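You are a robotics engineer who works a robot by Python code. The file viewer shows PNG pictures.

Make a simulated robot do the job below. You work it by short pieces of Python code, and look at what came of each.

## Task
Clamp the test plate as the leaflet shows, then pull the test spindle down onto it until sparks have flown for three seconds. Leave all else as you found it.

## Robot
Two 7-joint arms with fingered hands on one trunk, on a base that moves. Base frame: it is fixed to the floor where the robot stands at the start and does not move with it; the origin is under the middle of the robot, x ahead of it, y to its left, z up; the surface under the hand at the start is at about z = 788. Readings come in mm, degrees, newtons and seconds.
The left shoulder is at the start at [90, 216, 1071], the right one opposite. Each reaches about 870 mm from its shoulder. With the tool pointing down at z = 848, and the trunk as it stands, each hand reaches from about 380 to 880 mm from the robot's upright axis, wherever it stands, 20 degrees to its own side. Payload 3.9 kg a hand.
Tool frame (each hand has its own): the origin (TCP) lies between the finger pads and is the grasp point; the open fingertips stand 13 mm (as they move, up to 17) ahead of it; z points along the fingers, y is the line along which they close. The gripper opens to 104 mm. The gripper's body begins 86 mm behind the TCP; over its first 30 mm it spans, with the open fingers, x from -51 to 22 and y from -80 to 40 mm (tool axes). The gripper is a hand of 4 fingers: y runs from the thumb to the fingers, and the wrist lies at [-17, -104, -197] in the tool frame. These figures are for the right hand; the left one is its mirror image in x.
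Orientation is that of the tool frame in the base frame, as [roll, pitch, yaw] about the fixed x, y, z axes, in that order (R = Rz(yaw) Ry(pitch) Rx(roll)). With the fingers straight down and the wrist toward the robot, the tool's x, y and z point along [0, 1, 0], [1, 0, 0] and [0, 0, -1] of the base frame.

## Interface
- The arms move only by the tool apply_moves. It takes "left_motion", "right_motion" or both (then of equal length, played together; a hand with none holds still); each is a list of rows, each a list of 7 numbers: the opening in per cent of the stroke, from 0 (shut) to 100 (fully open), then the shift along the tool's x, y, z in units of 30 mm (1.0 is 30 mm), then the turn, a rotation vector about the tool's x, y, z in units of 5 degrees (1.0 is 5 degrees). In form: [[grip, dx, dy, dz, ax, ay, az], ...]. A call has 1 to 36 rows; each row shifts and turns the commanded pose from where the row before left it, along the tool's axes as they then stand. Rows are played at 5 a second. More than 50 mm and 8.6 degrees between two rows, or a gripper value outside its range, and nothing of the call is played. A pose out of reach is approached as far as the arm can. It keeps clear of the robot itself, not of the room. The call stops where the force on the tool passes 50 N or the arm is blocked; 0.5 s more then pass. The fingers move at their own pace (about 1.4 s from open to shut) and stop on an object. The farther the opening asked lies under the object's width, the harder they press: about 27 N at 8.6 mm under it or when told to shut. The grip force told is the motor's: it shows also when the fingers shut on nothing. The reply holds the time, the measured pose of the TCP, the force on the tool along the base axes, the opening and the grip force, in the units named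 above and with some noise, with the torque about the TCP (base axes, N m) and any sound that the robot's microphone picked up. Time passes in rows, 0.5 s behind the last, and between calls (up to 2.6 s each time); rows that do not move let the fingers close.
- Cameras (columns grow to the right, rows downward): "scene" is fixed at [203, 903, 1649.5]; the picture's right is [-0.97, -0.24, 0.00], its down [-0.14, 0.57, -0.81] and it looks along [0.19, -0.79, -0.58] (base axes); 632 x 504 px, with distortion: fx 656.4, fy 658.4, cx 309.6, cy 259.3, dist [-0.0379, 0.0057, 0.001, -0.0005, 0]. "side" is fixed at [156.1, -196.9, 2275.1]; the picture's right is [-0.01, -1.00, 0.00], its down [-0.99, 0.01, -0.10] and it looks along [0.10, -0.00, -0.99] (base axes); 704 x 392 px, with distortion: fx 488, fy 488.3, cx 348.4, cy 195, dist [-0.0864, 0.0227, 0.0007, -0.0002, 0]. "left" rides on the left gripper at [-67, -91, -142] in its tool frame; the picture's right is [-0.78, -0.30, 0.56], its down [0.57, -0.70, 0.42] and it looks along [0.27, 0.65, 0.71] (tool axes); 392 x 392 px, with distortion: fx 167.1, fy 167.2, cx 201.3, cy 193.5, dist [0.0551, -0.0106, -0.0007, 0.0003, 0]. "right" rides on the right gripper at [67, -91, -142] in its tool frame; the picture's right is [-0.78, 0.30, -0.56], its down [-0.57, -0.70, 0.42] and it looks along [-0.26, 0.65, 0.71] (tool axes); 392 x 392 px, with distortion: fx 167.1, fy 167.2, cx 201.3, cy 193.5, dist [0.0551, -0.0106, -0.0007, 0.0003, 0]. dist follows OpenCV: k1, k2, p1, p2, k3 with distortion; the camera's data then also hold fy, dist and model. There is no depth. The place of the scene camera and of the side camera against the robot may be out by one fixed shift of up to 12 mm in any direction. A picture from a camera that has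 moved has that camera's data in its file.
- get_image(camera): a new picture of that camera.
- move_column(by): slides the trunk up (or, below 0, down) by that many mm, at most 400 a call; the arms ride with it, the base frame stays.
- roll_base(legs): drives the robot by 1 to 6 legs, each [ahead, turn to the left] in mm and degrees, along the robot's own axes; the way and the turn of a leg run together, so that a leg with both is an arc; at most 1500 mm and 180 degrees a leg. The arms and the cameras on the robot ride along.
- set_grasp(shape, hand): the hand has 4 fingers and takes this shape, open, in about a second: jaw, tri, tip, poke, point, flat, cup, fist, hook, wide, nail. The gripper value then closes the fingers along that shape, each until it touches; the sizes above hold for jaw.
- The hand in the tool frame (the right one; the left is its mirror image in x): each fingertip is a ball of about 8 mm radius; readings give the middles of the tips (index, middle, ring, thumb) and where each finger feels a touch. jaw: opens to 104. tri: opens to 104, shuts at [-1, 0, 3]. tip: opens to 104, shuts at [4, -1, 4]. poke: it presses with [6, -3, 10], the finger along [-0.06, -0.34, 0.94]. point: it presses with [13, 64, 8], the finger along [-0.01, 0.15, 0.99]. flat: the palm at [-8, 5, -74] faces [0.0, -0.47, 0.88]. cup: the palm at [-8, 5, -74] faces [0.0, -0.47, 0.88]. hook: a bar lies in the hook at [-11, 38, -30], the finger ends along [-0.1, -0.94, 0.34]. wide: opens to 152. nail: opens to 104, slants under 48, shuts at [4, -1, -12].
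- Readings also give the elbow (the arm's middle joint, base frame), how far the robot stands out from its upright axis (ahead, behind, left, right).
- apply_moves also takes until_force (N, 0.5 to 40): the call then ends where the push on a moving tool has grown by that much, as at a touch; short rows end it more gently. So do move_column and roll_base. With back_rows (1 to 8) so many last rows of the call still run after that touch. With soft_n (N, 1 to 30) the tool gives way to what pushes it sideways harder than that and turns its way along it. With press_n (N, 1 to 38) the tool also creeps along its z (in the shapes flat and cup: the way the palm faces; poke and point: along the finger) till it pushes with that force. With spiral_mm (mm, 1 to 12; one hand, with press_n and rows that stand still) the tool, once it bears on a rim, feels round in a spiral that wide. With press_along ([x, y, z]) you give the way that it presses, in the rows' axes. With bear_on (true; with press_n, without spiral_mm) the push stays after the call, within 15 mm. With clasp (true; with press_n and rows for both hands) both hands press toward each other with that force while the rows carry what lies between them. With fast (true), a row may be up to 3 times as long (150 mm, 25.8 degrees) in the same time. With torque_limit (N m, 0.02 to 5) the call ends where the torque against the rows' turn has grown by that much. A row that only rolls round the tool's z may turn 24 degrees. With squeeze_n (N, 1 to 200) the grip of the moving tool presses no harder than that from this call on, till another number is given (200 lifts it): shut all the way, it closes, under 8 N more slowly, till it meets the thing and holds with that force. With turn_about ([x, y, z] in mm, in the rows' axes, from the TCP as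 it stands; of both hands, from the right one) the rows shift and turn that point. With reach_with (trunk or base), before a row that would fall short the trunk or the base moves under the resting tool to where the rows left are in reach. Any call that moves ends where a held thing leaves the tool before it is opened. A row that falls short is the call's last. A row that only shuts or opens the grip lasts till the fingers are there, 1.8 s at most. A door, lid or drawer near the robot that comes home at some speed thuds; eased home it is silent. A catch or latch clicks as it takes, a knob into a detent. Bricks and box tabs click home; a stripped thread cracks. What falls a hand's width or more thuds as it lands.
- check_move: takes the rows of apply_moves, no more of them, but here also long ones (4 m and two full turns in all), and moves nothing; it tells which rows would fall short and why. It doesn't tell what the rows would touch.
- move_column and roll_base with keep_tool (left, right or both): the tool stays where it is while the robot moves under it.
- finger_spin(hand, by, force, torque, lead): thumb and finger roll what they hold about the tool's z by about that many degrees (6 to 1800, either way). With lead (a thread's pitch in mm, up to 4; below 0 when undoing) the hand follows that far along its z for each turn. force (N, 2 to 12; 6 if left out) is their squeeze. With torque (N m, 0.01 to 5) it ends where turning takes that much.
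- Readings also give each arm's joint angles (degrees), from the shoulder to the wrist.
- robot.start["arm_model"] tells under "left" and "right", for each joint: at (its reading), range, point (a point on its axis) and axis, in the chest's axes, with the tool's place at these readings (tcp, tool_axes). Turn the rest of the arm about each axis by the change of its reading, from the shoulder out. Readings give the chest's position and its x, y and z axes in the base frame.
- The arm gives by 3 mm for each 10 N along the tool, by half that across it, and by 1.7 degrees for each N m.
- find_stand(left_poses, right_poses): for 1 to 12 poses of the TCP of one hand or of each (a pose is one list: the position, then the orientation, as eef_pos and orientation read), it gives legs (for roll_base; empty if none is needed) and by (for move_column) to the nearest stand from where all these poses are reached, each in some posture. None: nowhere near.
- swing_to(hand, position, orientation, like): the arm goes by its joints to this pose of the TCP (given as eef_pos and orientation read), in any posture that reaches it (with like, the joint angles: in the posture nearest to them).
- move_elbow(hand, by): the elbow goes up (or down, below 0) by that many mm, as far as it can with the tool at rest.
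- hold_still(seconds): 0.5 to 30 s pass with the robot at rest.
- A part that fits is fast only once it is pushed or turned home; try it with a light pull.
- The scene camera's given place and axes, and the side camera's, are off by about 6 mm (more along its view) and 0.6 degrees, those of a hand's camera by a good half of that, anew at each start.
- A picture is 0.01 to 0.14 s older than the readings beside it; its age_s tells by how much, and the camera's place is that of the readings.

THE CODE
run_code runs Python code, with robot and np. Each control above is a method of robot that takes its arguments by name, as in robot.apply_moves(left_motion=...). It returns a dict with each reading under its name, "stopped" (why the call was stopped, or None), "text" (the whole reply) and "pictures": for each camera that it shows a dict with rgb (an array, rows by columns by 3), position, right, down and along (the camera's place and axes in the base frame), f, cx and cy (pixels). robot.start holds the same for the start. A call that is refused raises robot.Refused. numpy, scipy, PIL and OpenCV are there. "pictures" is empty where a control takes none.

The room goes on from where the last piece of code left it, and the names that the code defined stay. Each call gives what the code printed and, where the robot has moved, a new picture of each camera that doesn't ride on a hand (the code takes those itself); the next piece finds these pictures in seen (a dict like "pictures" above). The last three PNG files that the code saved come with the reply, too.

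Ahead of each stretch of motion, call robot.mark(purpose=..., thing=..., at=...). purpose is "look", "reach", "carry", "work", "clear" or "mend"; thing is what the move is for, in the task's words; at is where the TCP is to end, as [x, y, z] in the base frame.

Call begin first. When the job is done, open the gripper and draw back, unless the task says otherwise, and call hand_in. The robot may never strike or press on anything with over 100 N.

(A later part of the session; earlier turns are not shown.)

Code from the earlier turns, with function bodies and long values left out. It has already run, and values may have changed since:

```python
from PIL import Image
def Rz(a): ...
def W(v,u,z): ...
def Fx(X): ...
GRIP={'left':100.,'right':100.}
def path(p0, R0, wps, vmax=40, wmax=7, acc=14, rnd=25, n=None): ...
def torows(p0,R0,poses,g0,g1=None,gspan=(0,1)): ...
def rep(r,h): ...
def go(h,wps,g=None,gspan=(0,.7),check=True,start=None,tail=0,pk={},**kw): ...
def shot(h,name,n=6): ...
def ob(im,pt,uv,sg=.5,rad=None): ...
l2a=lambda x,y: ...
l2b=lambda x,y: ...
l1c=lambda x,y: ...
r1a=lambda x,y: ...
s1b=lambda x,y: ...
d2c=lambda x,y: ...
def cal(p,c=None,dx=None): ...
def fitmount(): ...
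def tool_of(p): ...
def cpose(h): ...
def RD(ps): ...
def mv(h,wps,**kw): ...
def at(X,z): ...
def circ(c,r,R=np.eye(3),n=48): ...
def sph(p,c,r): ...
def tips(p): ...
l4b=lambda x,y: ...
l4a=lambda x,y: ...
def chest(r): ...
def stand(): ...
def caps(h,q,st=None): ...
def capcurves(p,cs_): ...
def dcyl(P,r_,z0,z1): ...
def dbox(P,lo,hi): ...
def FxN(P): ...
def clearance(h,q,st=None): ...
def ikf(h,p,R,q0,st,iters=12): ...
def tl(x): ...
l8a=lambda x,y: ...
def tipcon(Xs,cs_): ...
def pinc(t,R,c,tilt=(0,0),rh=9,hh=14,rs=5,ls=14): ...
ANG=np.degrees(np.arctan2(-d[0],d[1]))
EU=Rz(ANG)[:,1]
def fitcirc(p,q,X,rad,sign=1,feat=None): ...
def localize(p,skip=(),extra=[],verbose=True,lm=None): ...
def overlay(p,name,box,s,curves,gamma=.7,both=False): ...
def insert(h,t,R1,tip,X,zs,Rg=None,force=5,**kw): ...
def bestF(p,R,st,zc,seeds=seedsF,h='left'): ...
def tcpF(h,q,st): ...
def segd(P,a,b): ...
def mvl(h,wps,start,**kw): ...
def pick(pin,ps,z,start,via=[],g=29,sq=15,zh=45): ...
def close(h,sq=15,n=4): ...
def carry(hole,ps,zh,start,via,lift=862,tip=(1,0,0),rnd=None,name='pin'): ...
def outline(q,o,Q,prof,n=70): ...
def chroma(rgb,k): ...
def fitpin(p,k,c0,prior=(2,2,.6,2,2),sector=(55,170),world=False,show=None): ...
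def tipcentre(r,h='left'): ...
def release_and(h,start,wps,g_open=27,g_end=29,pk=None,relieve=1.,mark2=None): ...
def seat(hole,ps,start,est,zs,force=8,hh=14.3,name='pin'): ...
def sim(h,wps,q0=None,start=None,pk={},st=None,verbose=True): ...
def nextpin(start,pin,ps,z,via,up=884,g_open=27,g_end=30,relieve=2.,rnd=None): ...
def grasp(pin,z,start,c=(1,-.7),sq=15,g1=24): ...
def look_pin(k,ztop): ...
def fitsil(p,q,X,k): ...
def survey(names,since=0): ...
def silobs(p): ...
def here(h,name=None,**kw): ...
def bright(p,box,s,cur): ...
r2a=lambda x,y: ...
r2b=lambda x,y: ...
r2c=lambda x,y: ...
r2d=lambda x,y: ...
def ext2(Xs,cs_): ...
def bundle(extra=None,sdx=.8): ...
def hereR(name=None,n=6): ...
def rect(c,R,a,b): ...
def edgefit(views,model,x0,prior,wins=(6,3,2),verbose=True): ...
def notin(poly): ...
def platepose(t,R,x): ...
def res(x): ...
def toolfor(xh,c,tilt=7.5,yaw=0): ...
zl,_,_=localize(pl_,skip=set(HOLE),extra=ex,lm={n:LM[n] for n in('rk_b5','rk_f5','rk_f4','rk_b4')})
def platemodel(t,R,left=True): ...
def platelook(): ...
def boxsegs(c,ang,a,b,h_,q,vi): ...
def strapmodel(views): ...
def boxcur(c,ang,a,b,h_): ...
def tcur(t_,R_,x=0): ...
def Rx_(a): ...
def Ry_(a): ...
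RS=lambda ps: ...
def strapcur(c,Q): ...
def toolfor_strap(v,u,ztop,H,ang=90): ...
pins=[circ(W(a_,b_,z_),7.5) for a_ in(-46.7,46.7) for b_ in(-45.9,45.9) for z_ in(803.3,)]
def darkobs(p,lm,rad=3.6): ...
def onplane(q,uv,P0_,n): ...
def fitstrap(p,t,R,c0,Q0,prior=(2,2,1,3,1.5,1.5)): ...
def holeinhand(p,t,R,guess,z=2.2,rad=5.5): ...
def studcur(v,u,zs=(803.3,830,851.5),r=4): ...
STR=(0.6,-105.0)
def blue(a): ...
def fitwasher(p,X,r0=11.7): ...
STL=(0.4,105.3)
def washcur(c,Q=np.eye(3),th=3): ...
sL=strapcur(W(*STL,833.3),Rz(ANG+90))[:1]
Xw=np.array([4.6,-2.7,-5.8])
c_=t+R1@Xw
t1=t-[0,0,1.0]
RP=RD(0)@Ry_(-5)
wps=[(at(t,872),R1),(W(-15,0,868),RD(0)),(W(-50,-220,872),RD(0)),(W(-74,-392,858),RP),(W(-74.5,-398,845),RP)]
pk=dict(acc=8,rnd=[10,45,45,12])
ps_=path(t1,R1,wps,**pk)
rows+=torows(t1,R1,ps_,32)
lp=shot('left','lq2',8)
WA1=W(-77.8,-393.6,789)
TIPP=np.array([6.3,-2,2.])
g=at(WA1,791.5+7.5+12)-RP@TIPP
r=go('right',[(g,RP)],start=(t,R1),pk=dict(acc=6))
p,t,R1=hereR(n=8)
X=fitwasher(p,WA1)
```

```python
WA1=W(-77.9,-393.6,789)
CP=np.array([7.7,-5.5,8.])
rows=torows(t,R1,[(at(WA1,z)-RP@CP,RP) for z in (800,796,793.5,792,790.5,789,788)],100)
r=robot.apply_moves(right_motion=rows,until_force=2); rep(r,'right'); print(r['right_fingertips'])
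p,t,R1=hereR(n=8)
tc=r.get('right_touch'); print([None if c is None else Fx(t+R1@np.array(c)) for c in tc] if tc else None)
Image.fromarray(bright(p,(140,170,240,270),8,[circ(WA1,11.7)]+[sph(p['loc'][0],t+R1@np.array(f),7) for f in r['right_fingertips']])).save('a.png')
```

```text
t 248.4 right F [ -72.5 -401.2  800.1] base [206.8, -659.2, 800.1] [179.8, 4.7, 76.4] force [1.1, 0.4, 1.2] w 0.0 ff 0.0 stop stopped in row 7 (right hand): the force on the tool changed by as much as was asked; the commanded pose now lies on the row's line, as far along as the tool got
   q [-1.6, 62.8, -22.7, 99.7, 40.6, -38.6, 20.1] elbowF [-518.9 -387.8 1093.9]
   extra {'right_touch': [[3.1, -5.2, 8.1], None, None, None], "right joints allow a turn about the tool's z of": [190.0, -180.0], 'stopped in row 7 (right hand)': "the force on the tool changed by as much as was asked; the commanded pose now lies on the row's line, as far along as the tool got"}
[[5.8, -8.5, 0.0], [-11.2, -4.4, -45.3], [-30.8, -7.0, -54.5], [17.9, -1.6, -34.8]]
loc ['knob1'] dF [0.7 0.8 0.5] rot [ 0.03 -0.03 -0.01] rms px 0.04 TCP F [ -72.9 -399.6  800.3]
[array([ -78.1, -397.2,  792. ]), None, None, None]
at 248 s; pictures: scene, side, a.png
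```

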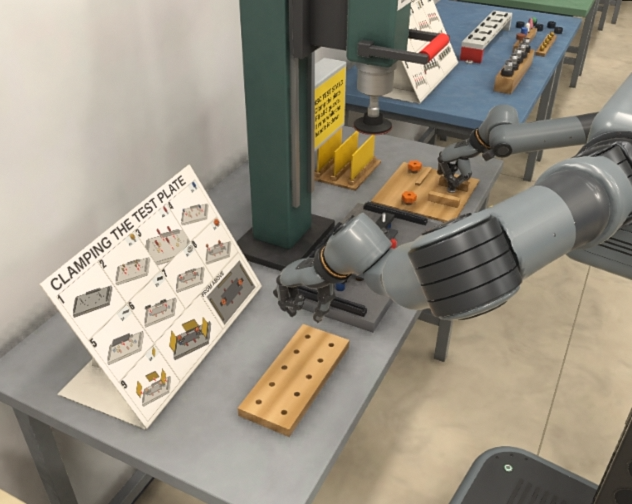

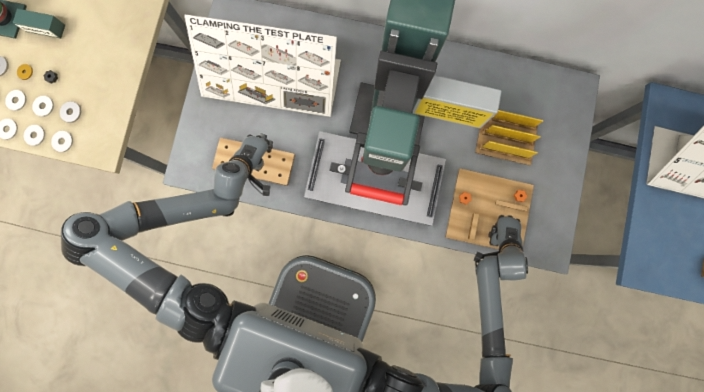

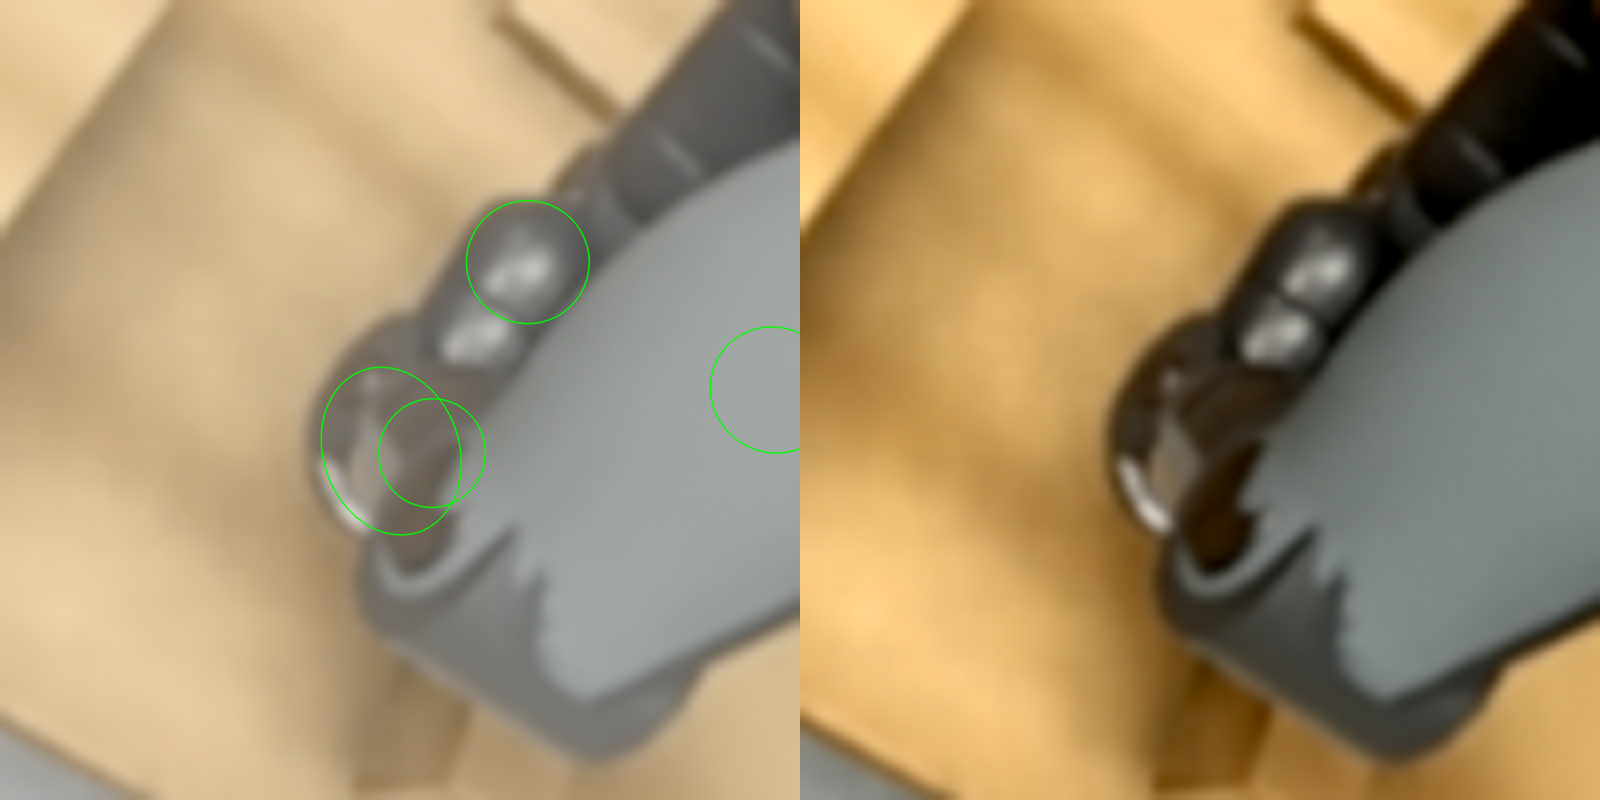

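```python
robot.mark(purpose='work',thing='second washer (slide it clear of the riser)',at=list(map(float,t+EU*41)))
rows=torows(t,R1,[(t,R1)]+[(t+EU*d,R1) for d in (1.5,5,11,18,25,32,37.5,41)],100)
r=robot.apply_moves(right_motion=rows,press_n=2.5,press_along=list(map(float,R1.T@[0,0,-1]))); rep(r,'right'); print(r['right_fingertips'])
p,t,R1=hereR(n=8)
tc=r.get('right_touch'); print([None if c is None else Fx(t+R1@np.array(c)) for c in tc] if tc else None)
Image.fromarray(bright(p,(140,170,260,290),7,[circ(WA1,11.7),circ(WA1+EU*40,11.7)])).save('a.png')
```

```text
t 250.7 right F [ -71.6 -359.   806.8] base [217.5, -618.4, 806.8] [179.8, 4.7, 76.4] force [0.0, -0.4, 0.6] w 0.0 ff 0.1 stop None
   q [-3.0, 59.9, -22.7, 105.1, 33.3, -42.9, 25.6] elbowF [-521.  -374.  1080.9]
   extra {'right_touch': [[7.5, 11.9, 12.3], None, None, None], "right joints allow a turn about the tool's z of": [200.0, -190.0]}
[[7.1, 9.0, 5.8], [-11.2, -4.4, -45.3], [-30.8, -7.0, -54.5], [7.5, -2.7, -39.6]]
loc ['knob1'] dF [ 0.1 -0.2  0.1] rot [ 0.   -0.   -0.01] rms px 0.01 TCP F [ -72.8 -358.7  804.9]
[array([ -60.9, -352.2,  792. ]), None, None, None]
at 251 s; pictures: scene, side, a.png
```

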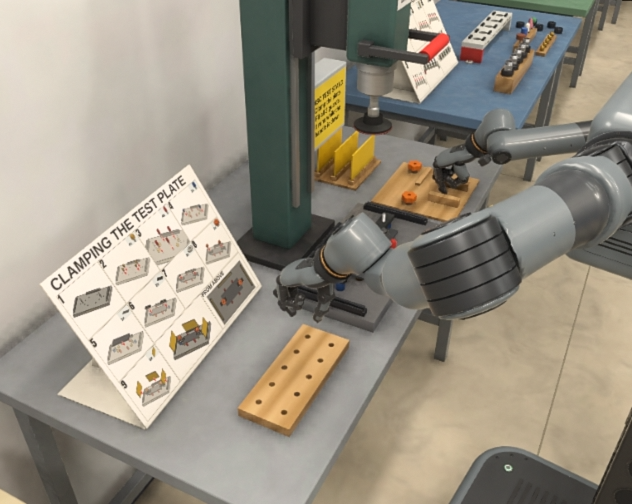

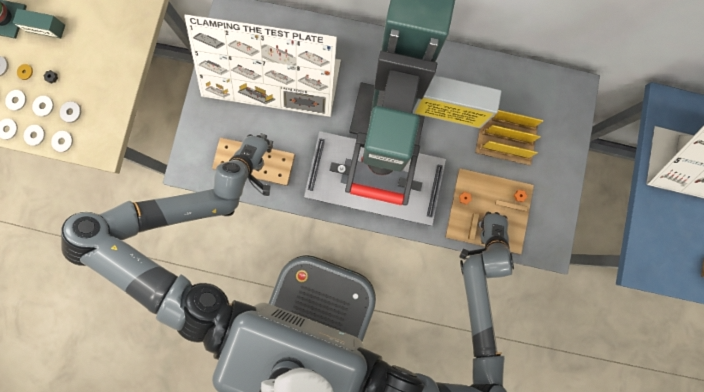

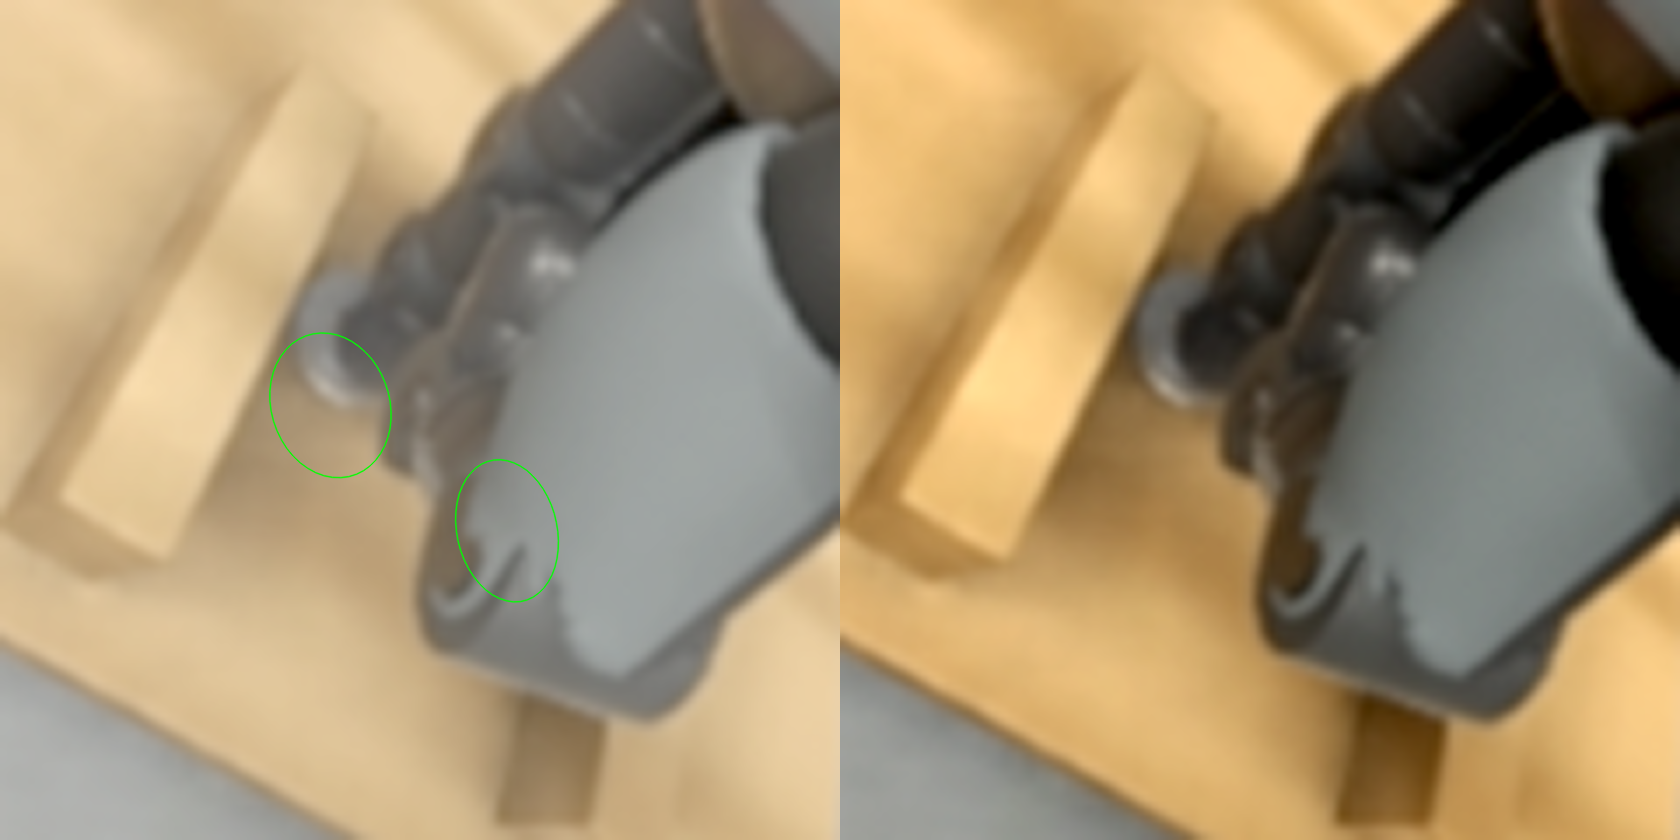

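```python
robot.mark(purpose='reach',thing='second washer',at=list(map(float,W(-63,-358,783))))
r=go('right',[(t+[0,0,14],R1),(W(-63,-358,834),RD(0))],start=(t,R1),pk=dict(acc=6,rnd=8))
r=robot.set_grasp(shape='nail',hand='right'); GRIP['right']=100; rep(r,'right'); print(r['right_fingertips'])
p,t,R1=hereR(n=8)
WA1=fitwasher(p,W(-64,-353,789))
ris=[rect(W(-78.5,u_,z),Rz(ANG),38.5,8.2) for u_ in(-324.5,-414.5) for z in(787.5,807)]
Image.fromarray(bright(p,(110,160,270,320),5,[circ(WA1,11.7)]+ris)).save('a.png')
```

```text
t 252.7 right F [ -63.2 -357.8  834.7] base [225.9, -619.2, 834.7] [-179.9, 0.4, 76.6] force [-0.2, 0.0, -0.5] w 0.0 ff 0.1 stop None
   q [-1.2, 63.4, -20.5, 106.6, 43.2, -44.3, 23.5] elbowF [-509.9 -385.6 1096.4]
   extra {"right joints allow a turn about the tool's z of": [200.0, -190.0]}
t 253.6 right F [ -63.1 -357.7  834.5] base [226.1, -619.1, 834.5] [-179.9, 0.4, 76.6] force [-0.1, 0.2, -0.3] w 95.9 ff 0.0 stop None
   q [-1.1, 63.3, -20.6, 106.6, 43.2, -44.3, 23.5] elbowF [-509.9 -385.6 1096.4]
[[11.3, 55.9, 3.8], [-11.2, -4.4, -45.3], [-30.8, -7.0, -54.5], [0.4, -56.8, 2.2]]
loc ['knob1'] dF [0.  0.2 0. ] rot [ 0. -0.  0.] rms px 0.01 TCP F [ -62.7 -357.2  832.5]
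washer F [ -65.7 -351.5  789. ] r 11.55 n 36 rms 0.20
at 254 s; pictures: scene, side, a.png
```

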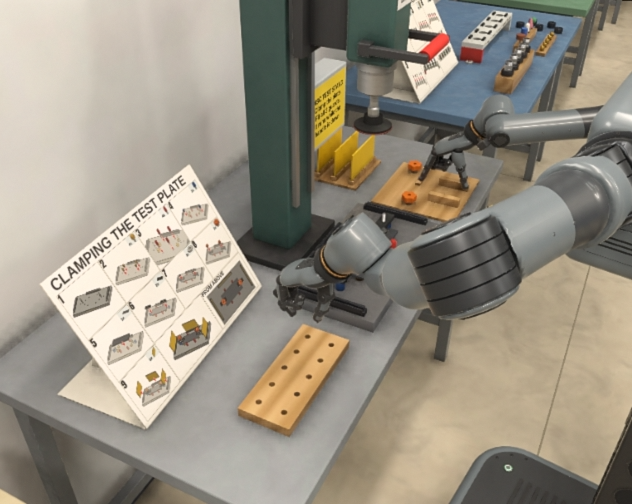

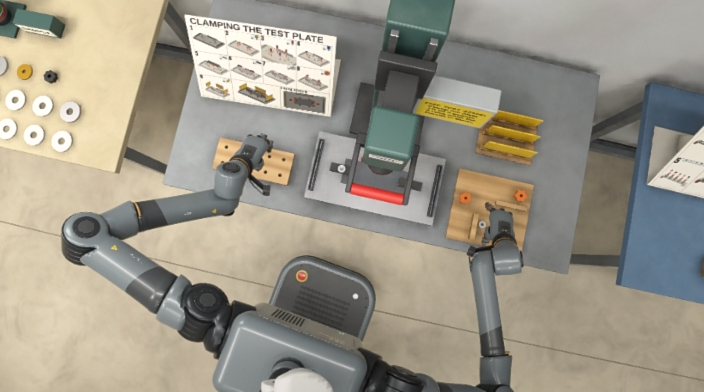

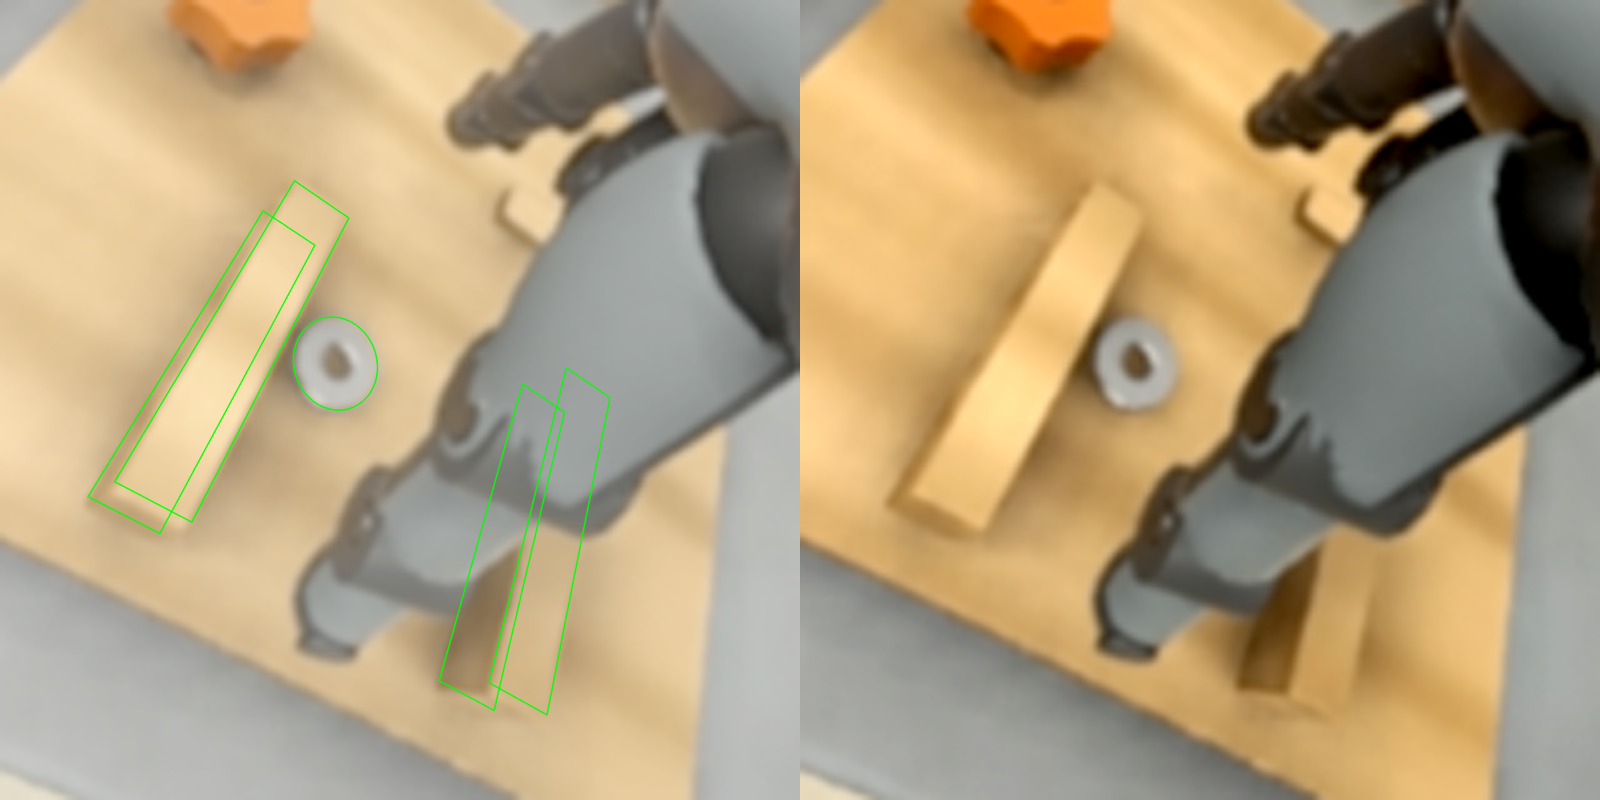

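```python
PIN=np.array([4.7,-.7,0]); G=WA1-RD(0)@PIN
rows=torows(t,R1,[(at(G,z),RD(0)) for z in (830,826,821,815,809,803,798,794,792)],33)
r=robot.apply_moves(right_motion=rows,squeeze_n=14); GRIP['right']=33; rep(r,'right'); print(r['right_fingertips'])
p,t,R1=hereR(n=8)
WA1=fitwasher(p,WA1); w_=R1.T@(WA1-t); print('washer in tool',w_)
Image.fromarray(bright(p,(130,160,250,280),7,[circ(WA1,11.7)]+[sph(p['loc'][0],t+R1@np.array(f),7) for f in r['right_fingertips']])).save('a.png')
```

```text
t 256.1 right F [ -66.  -357.7  793.7] base [223.2, -618.5, 793.7] [179.7, 0.1, 77.1] force [-0.1, 0.4, -0.5] w 33.9 ff 0.0 stop None
   q [-0.9, 59.3, -23.5, 101.3, 40.6, -39.8, 21.4] elbowF [-508.8 -375.6 1077.8]
   extra {"right joints allow a turn about the tool's z of": [190.0, -180.0]}
[[8.9, 24.2, -12.4], [-11.3, -4.3, -46.6], [-30.8, -7.0, -54.5], [1.3, -25.7, -13.3]]
loc ['knob1'] dF [ 0.5 -0.4  0.3] rot [ 0.01 -0.01 -0.02] rms px 0.03 TCP F [ -64.9 -357.2  792.3]
washer F [ -65.7 -351.7  789. ] r 11.81 n 33 rms 0.31
washer in tool [ 5.5 -0.8  3.3]
at 256 s; pictures: scene, side, a.png
```

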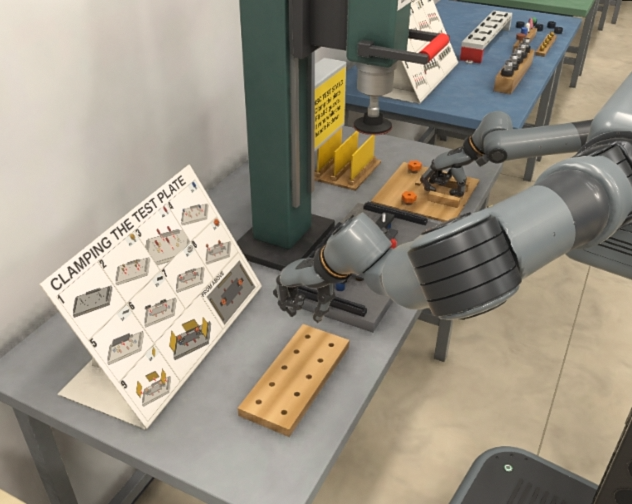

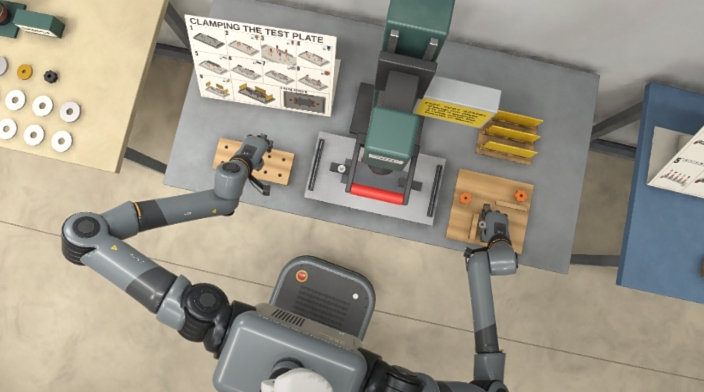

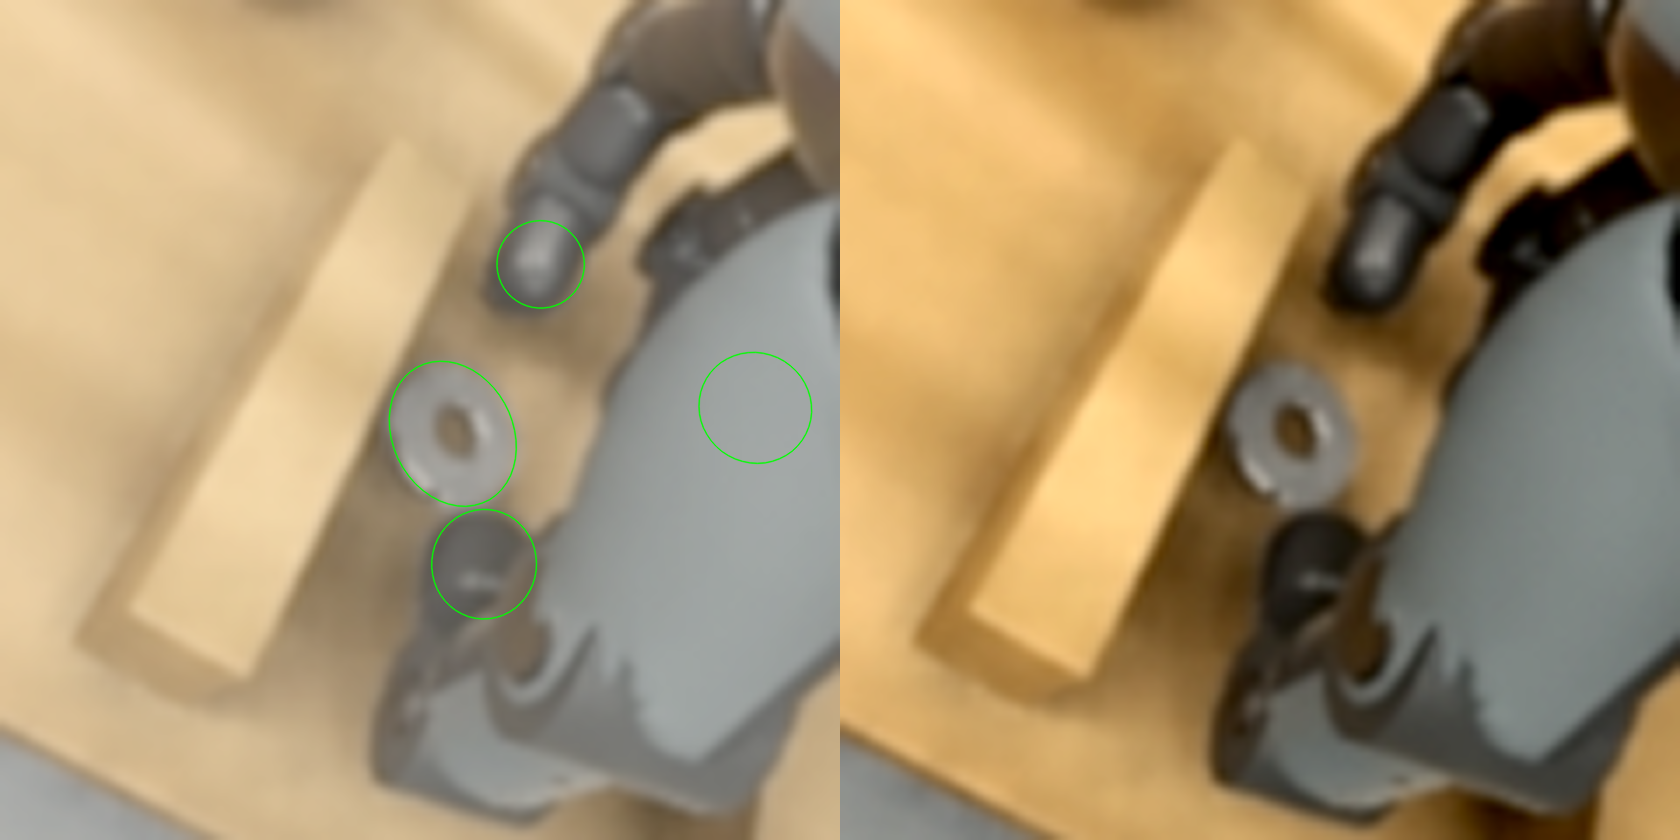

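```python
rows=[[33,.9/30,0,2/30,0,0,0]]+[[33,0,0,0,0,0,0]]*6
r=robot.apply_moves(right_motion=rows,press_n=3); rep(r,'right'); print(r['right_fingertips'])
p,t,R1=hereR(n=6)
WA1=fitwasher(p,WA1); w_=R1.T@(WA1-t); print('washer in tool',w_)
tc=r.get('right_touch') or [None]*4
if tc[0] is not None and tc[3] is not None and tc[1] is None and tc[2] is None and abs(w_[0]-4.6)<1.3:
    r=robot.apply_moves(right_motion=[[0,0,0,0,0,0,0]]*3,press_n=3,squeeze_n=5); GRIP['right']=0; rep(r,'right'); print(r['right_fingertips'])
    if 14<r['right_gripper_width']<24:
        robot.mark(purpose='carry',thing='second washer',at=list(map(float,W(3,-109.5,830))))
        r=robot.apply_moves(right_motion=torows(t,R1,[(t+[0,0,z],R1) for z in (4,12,20,28,34)],0)); rep(r,'right'); print(r['right_fingertips'])
    p,t,R1=hereR(n=8)
    X=fitwasher(p,t+R1@Xw); print('washer in tool',R1.T@(X-t))
Image.fromarray(bright(p,(175,195,225,245),14,washcur(t+R1@Xw,th=4))).save('a.png')
```

```text
t 257.7 right F [ -64.7 -356.   783.4] base [224.9, -617.1, 783.4] [179.5, 0.0, 77.0] force [-0.7, 0.1, 1.5] w 33.9 ff 0.0 stop None
   q [-0.6, 58.1, -24.3, 100.0, 39.7, -39.1, 21.2] elbowF [-508.7 -372.9 1075.2]
   extra {'left_mean force': [-0.08, -0.03, -0.06], 'right_mean force': [-0.06, 0.18, 0.29], 'right_touch': [None, None, None, [6.2, -21.4, -4.2]], "right joints allow a turn about the tool's z of": [190.0, -180.0]}
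[[8.9, 24.2, -12.4], [-11.3, -4.3, -46.6], [-30.8, -7.0, -54.5], [1.3, -25.7, -13.3]]
loc ['knob1'] dF [0.3 0.4 0.2] rot [ 0.   -0.01  0.  ] rms px 0.02 TCP F [ -65.8 -355.6  783.6]
washer F [ -66.2 -352.3  789. ] r 11.86 n 34 rms 0.31
washer in tool [ 3.4 -0.3 -5.4]
at 258 s; pictures: scene, side, a.png
```

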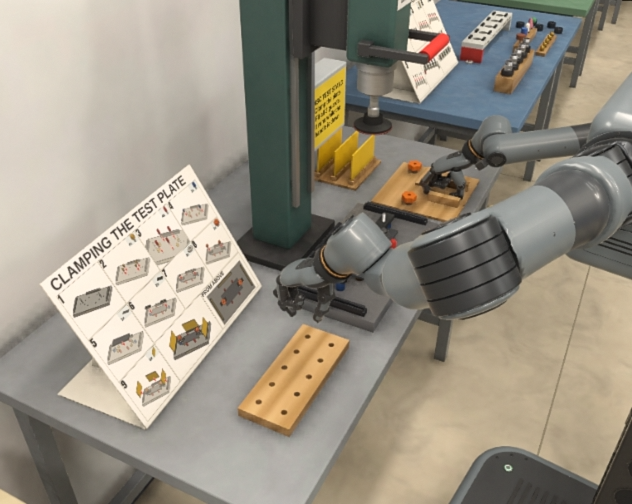

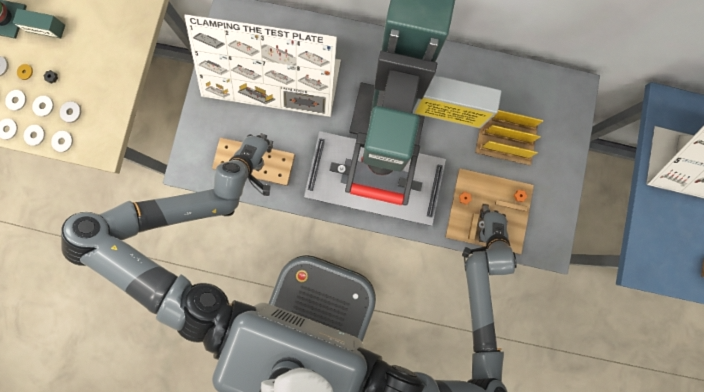

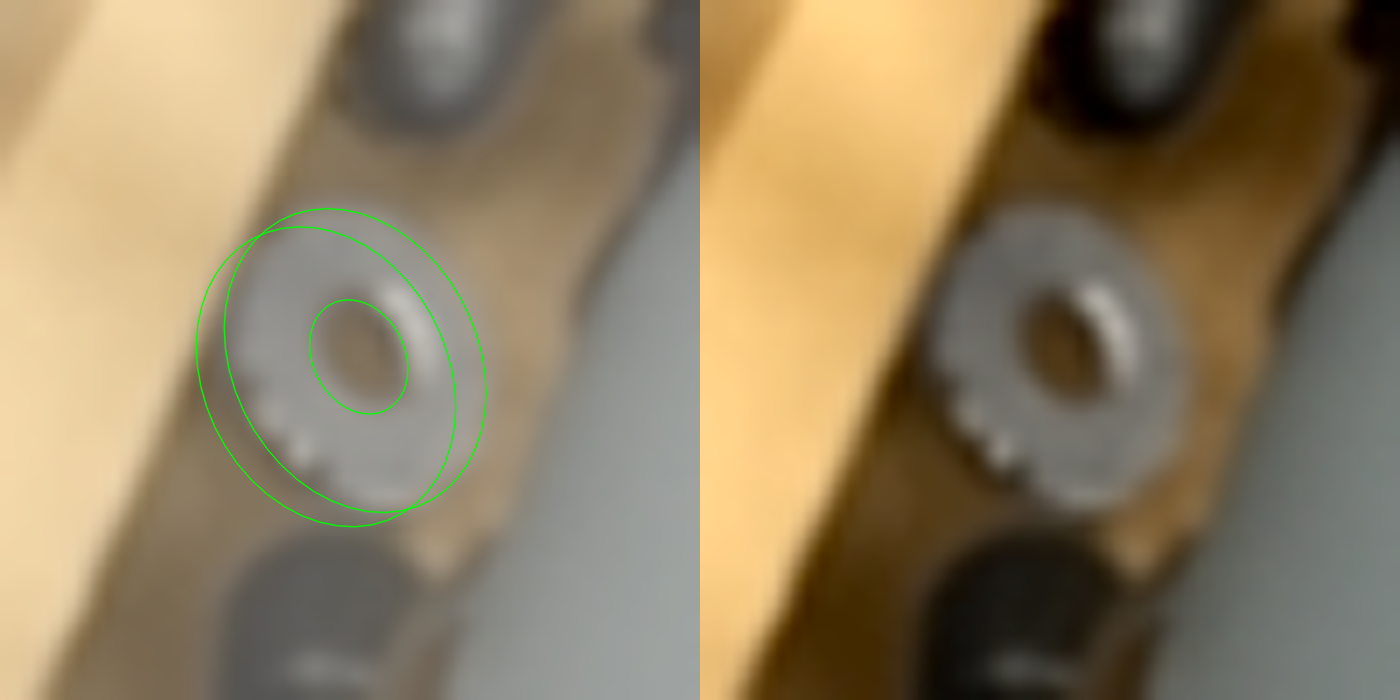

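```python
r=robot.apply_moves(right_motion=[[33,-.8/30,0,0,0,0,0]]+[[33,0,0,0,0,0,0]]*2,press_n=3); rep(r,'right')
tc=r.get('right_touch') or [None]*4
if tc[1] is None and tc[2] is None:
    r=robot.apply_moves(right_motion=[[0,0,0,0,0,0,0]]*3,press_n=3,squeeze_n=5); GRIP['right']=0; rep(r,'right'); print(r['right_fingertips'])
    p,t,R1=hereR(n=6)
    if 14<r['right_gripper_width']<24:
        robot.mark(purpose='carry',thing='second washer',at=list(map(float,W(3,-109.5,830))))
        r=robot.apply_moves(right_motion=torows(t,R1,[(t+[0,0,z],R1) for z in (4,12,20,28,34)],0)); rep(r,'right'); print(r['right_fingertips'])
p,t,R1=hereR(n=8)
X=fitwasher(p,t+R1@Xw); print('washer in tool',R1.T@(X-t))
Image.fromarray(bright(p,(175,195,225,245),14,washcur(t+R1@Xw,th=4))).save('a.png')
```

```text
t 258.8 right F [ -64.7 -356.5  782.9] base [224.8, -617.6, 782.9] [179.5, 0.0, 77.0] force [-0.2, 0.2, 1.4] w 35.4 ff 0.0 stop None
   q [-0.6, 58.1, -24.3, 99.8, 39.8, -38.9, 21.0] elbowF [-508.  -370.5 1074.9]
   extra {'left_mean force': [-0.09, 0.09, -0.08], 'right_mean force': [0.16, 0.3, 2.6], 'right_touch': [[13.1, 18.2, -4.0], None, None, [4.1, -23.3, -4.7]], "right joints allow a turn about the tool's z of": [190.0, -180.0]}
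t 259.9 right F [ -64.2 -356.7  784.1] base [225.2, -617.9, 784.1] [179.5, 0.0, 77.0] force [-0.1, -0.3, 5.3] w 17.8 ff 5.1 stop None
   q [-0.6, 58.1, -24.3, 99.9, 39.8, -38.9, 21.0] elbowF [-508.  -370.5 1074.9]
   extra {'left_mean force': [-0.04, 0.02, -0.08], 'right_mean force': [0.14, 0.21, 2.79], 'right_touch': [[7.3, 9.7, -7.3], None, None, [4.2, -14.0, -5.2]], "right joints allow a turn about the tool's z of": [190.0, -180.0]}
[[7.8, 14.2, -10.7], [-11.3, -4.3, -46.6], [-30.8, -7.0, -54.5], [0.1, -19.5, -13.0]]
loc ['knob1'] dF [0.1 0.4 0.1] rot [-0.   -0.    0.01] rms px 0.01 TCP F [ -66.  -356.   783.4]
t 261.3 right F [ -64.  -357.7  816.6] base [225.2, -618.9, 816.6] [179.8, -0.3, 77.0] force [0.6, 0.6, -1.1] w 17.1 ff 4.8 stop None
   q [-1.1, 61.6, -21.7, 104.3, 42.9, -42.0, 22.0] elbowF [-509.5 -380.1 1089.1]
   extra {'right_touch': [[4.9, 8.7, -5.0], None, None, [3.7, -13.9, -5.3]], "right joints allow a turn about the tool's z of": [200.0, -180.0]}
[[8.0, 14.0, -12.4], [-10.8, -1.5, -55.1], [-30.5, -5.2, -63.3], [0.3, -19.1, -11.9]]
loc ['knob1'] dF [-0.5 -0.6 -0.2] rot [-0.01  0.01 -0.  ] rms px 0.03 TCP F [ -64.4 -356.6  815.5]
washer F [ -67.7 -352.3  821.4] r 11.80 n 24 rms 0.32
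washer in tool [ 4.3 -3.2 -5.8]
at 261 s; pictures: scene, side, a.png
```

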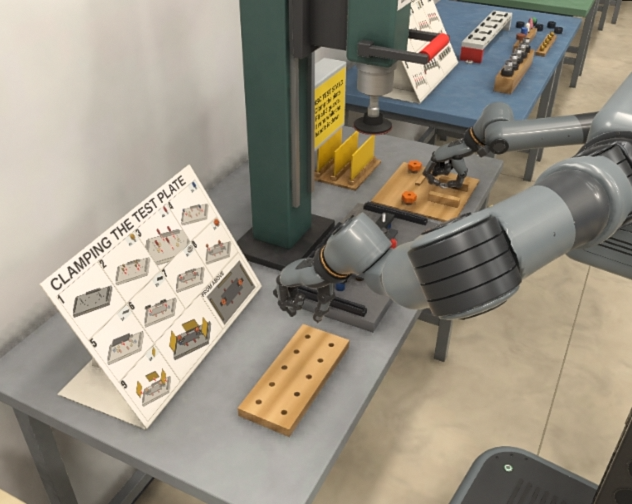

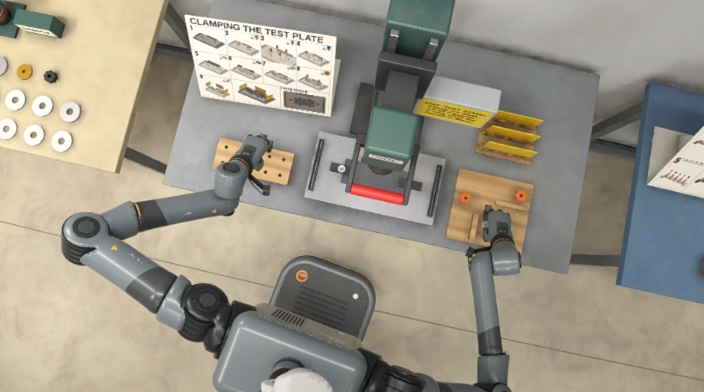

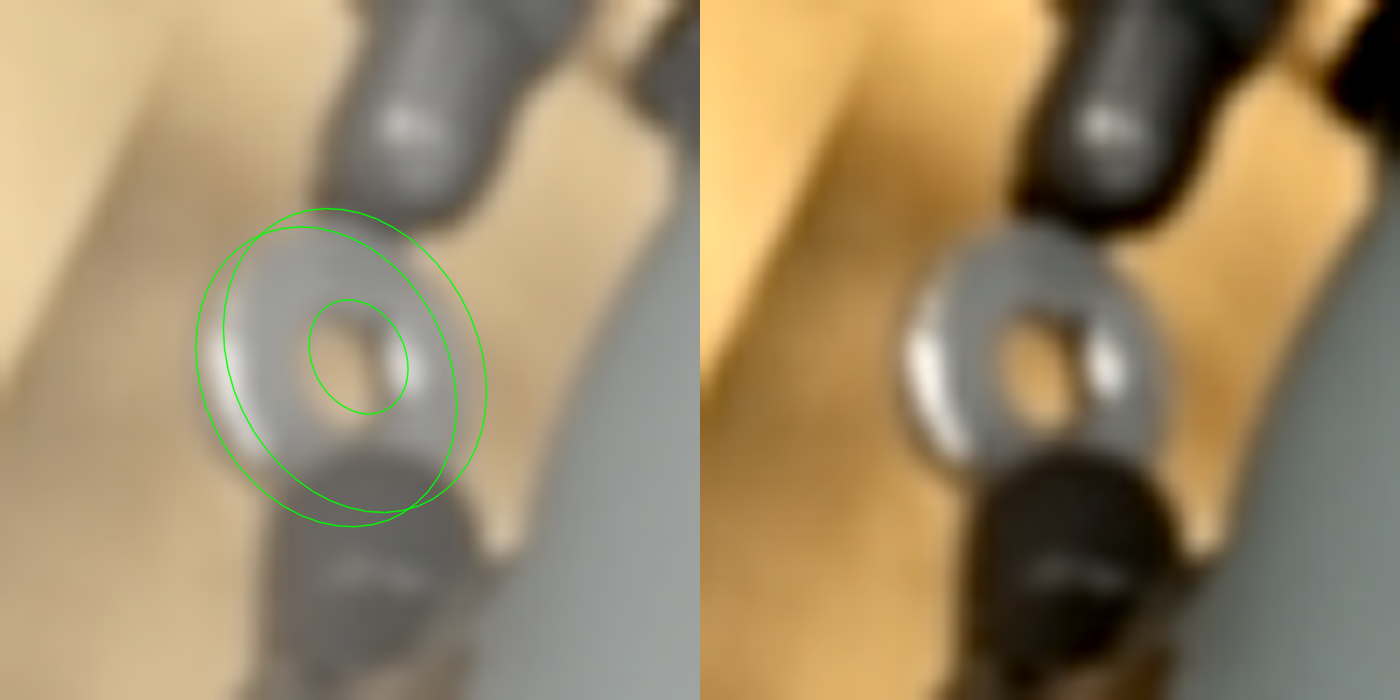

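```python
Xw=np.array([4.3,-2.6,-5.5]); Rg=RD(0); g=W(*STR,862.5)-Rg@Xw
wps=[(W(-55,-320,855),Rg),(at(g,866)-10*EU,Rg),(g,Rg)]
pk=dict(acc=7,vmax=36,rnd=[25,8])
sim('right',wps,start=(t,R1),pk=pk)
r=go('right',wps,start=(t,R1),pk=pk); print(r['right_fingertips'])
p,t,R1=hereR(n=8)
c_=t+R1@Xw; print('washer',Fx(c_))
sRt=strapcur(W(*STR,834),Rz(ANG+90))[:1]
Image.fromarray(bright(p,(150,180,230,260),10,washcur(c_,th=4)+studcur(*STR,zs=(834,851.5))+sRt)).save('a.png')
Image.fromarray(overlay(p,None,(0,100,392,392),3,washcur(W(*STL,836),th=4)+sL+sRt+pins)).save('b.png')
```

```text
clear (95, 'disc') at [   3.2 -109.3  857. ] end (95, 'disc') ikerr 0.0 min|q6| 43 maxdq 4 margin 30 [ 19.4  37.4 -41.7 108.9  14.9 -68.6  46.2]
t 264.3 right F [   4.3 -110.   855.4] base [349.4, -394.0, 855.4] [180.0, 0.1, 76.6] force [-1.2, 0.1, -0.9] w 16.9 ff 5.0 stop None
   q [19.5, 37.1, -41.5, 108.4, 14.9, -68.5, 45.8] elbowF [-403.4 -300.4 1017.9]
   extra {'right_touch': [[4.7, 9.4, -4.5], None, None, [3.6, -14.1, -5.5]], "right joints allow a turn about the tool's z of": [100.0, -210.0]}
[[8.0, 14.0, -12.4], [-10.8, -1.5, -55.1], [-30.5, -5.2, -63.3], [0.3, -19.1, -11.9]]
loc ['knob1', 's_pinRf'] dF [ 0.9  0.  -0.4] rot [ 0.08 -0.01 -0.11] rms px 0.08 TCP F [   5.1 -110.2  856.3]
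washer [   2.5 -105.9  861.8]
at 264 s; pictures: scene, side, a.png, b.png
```

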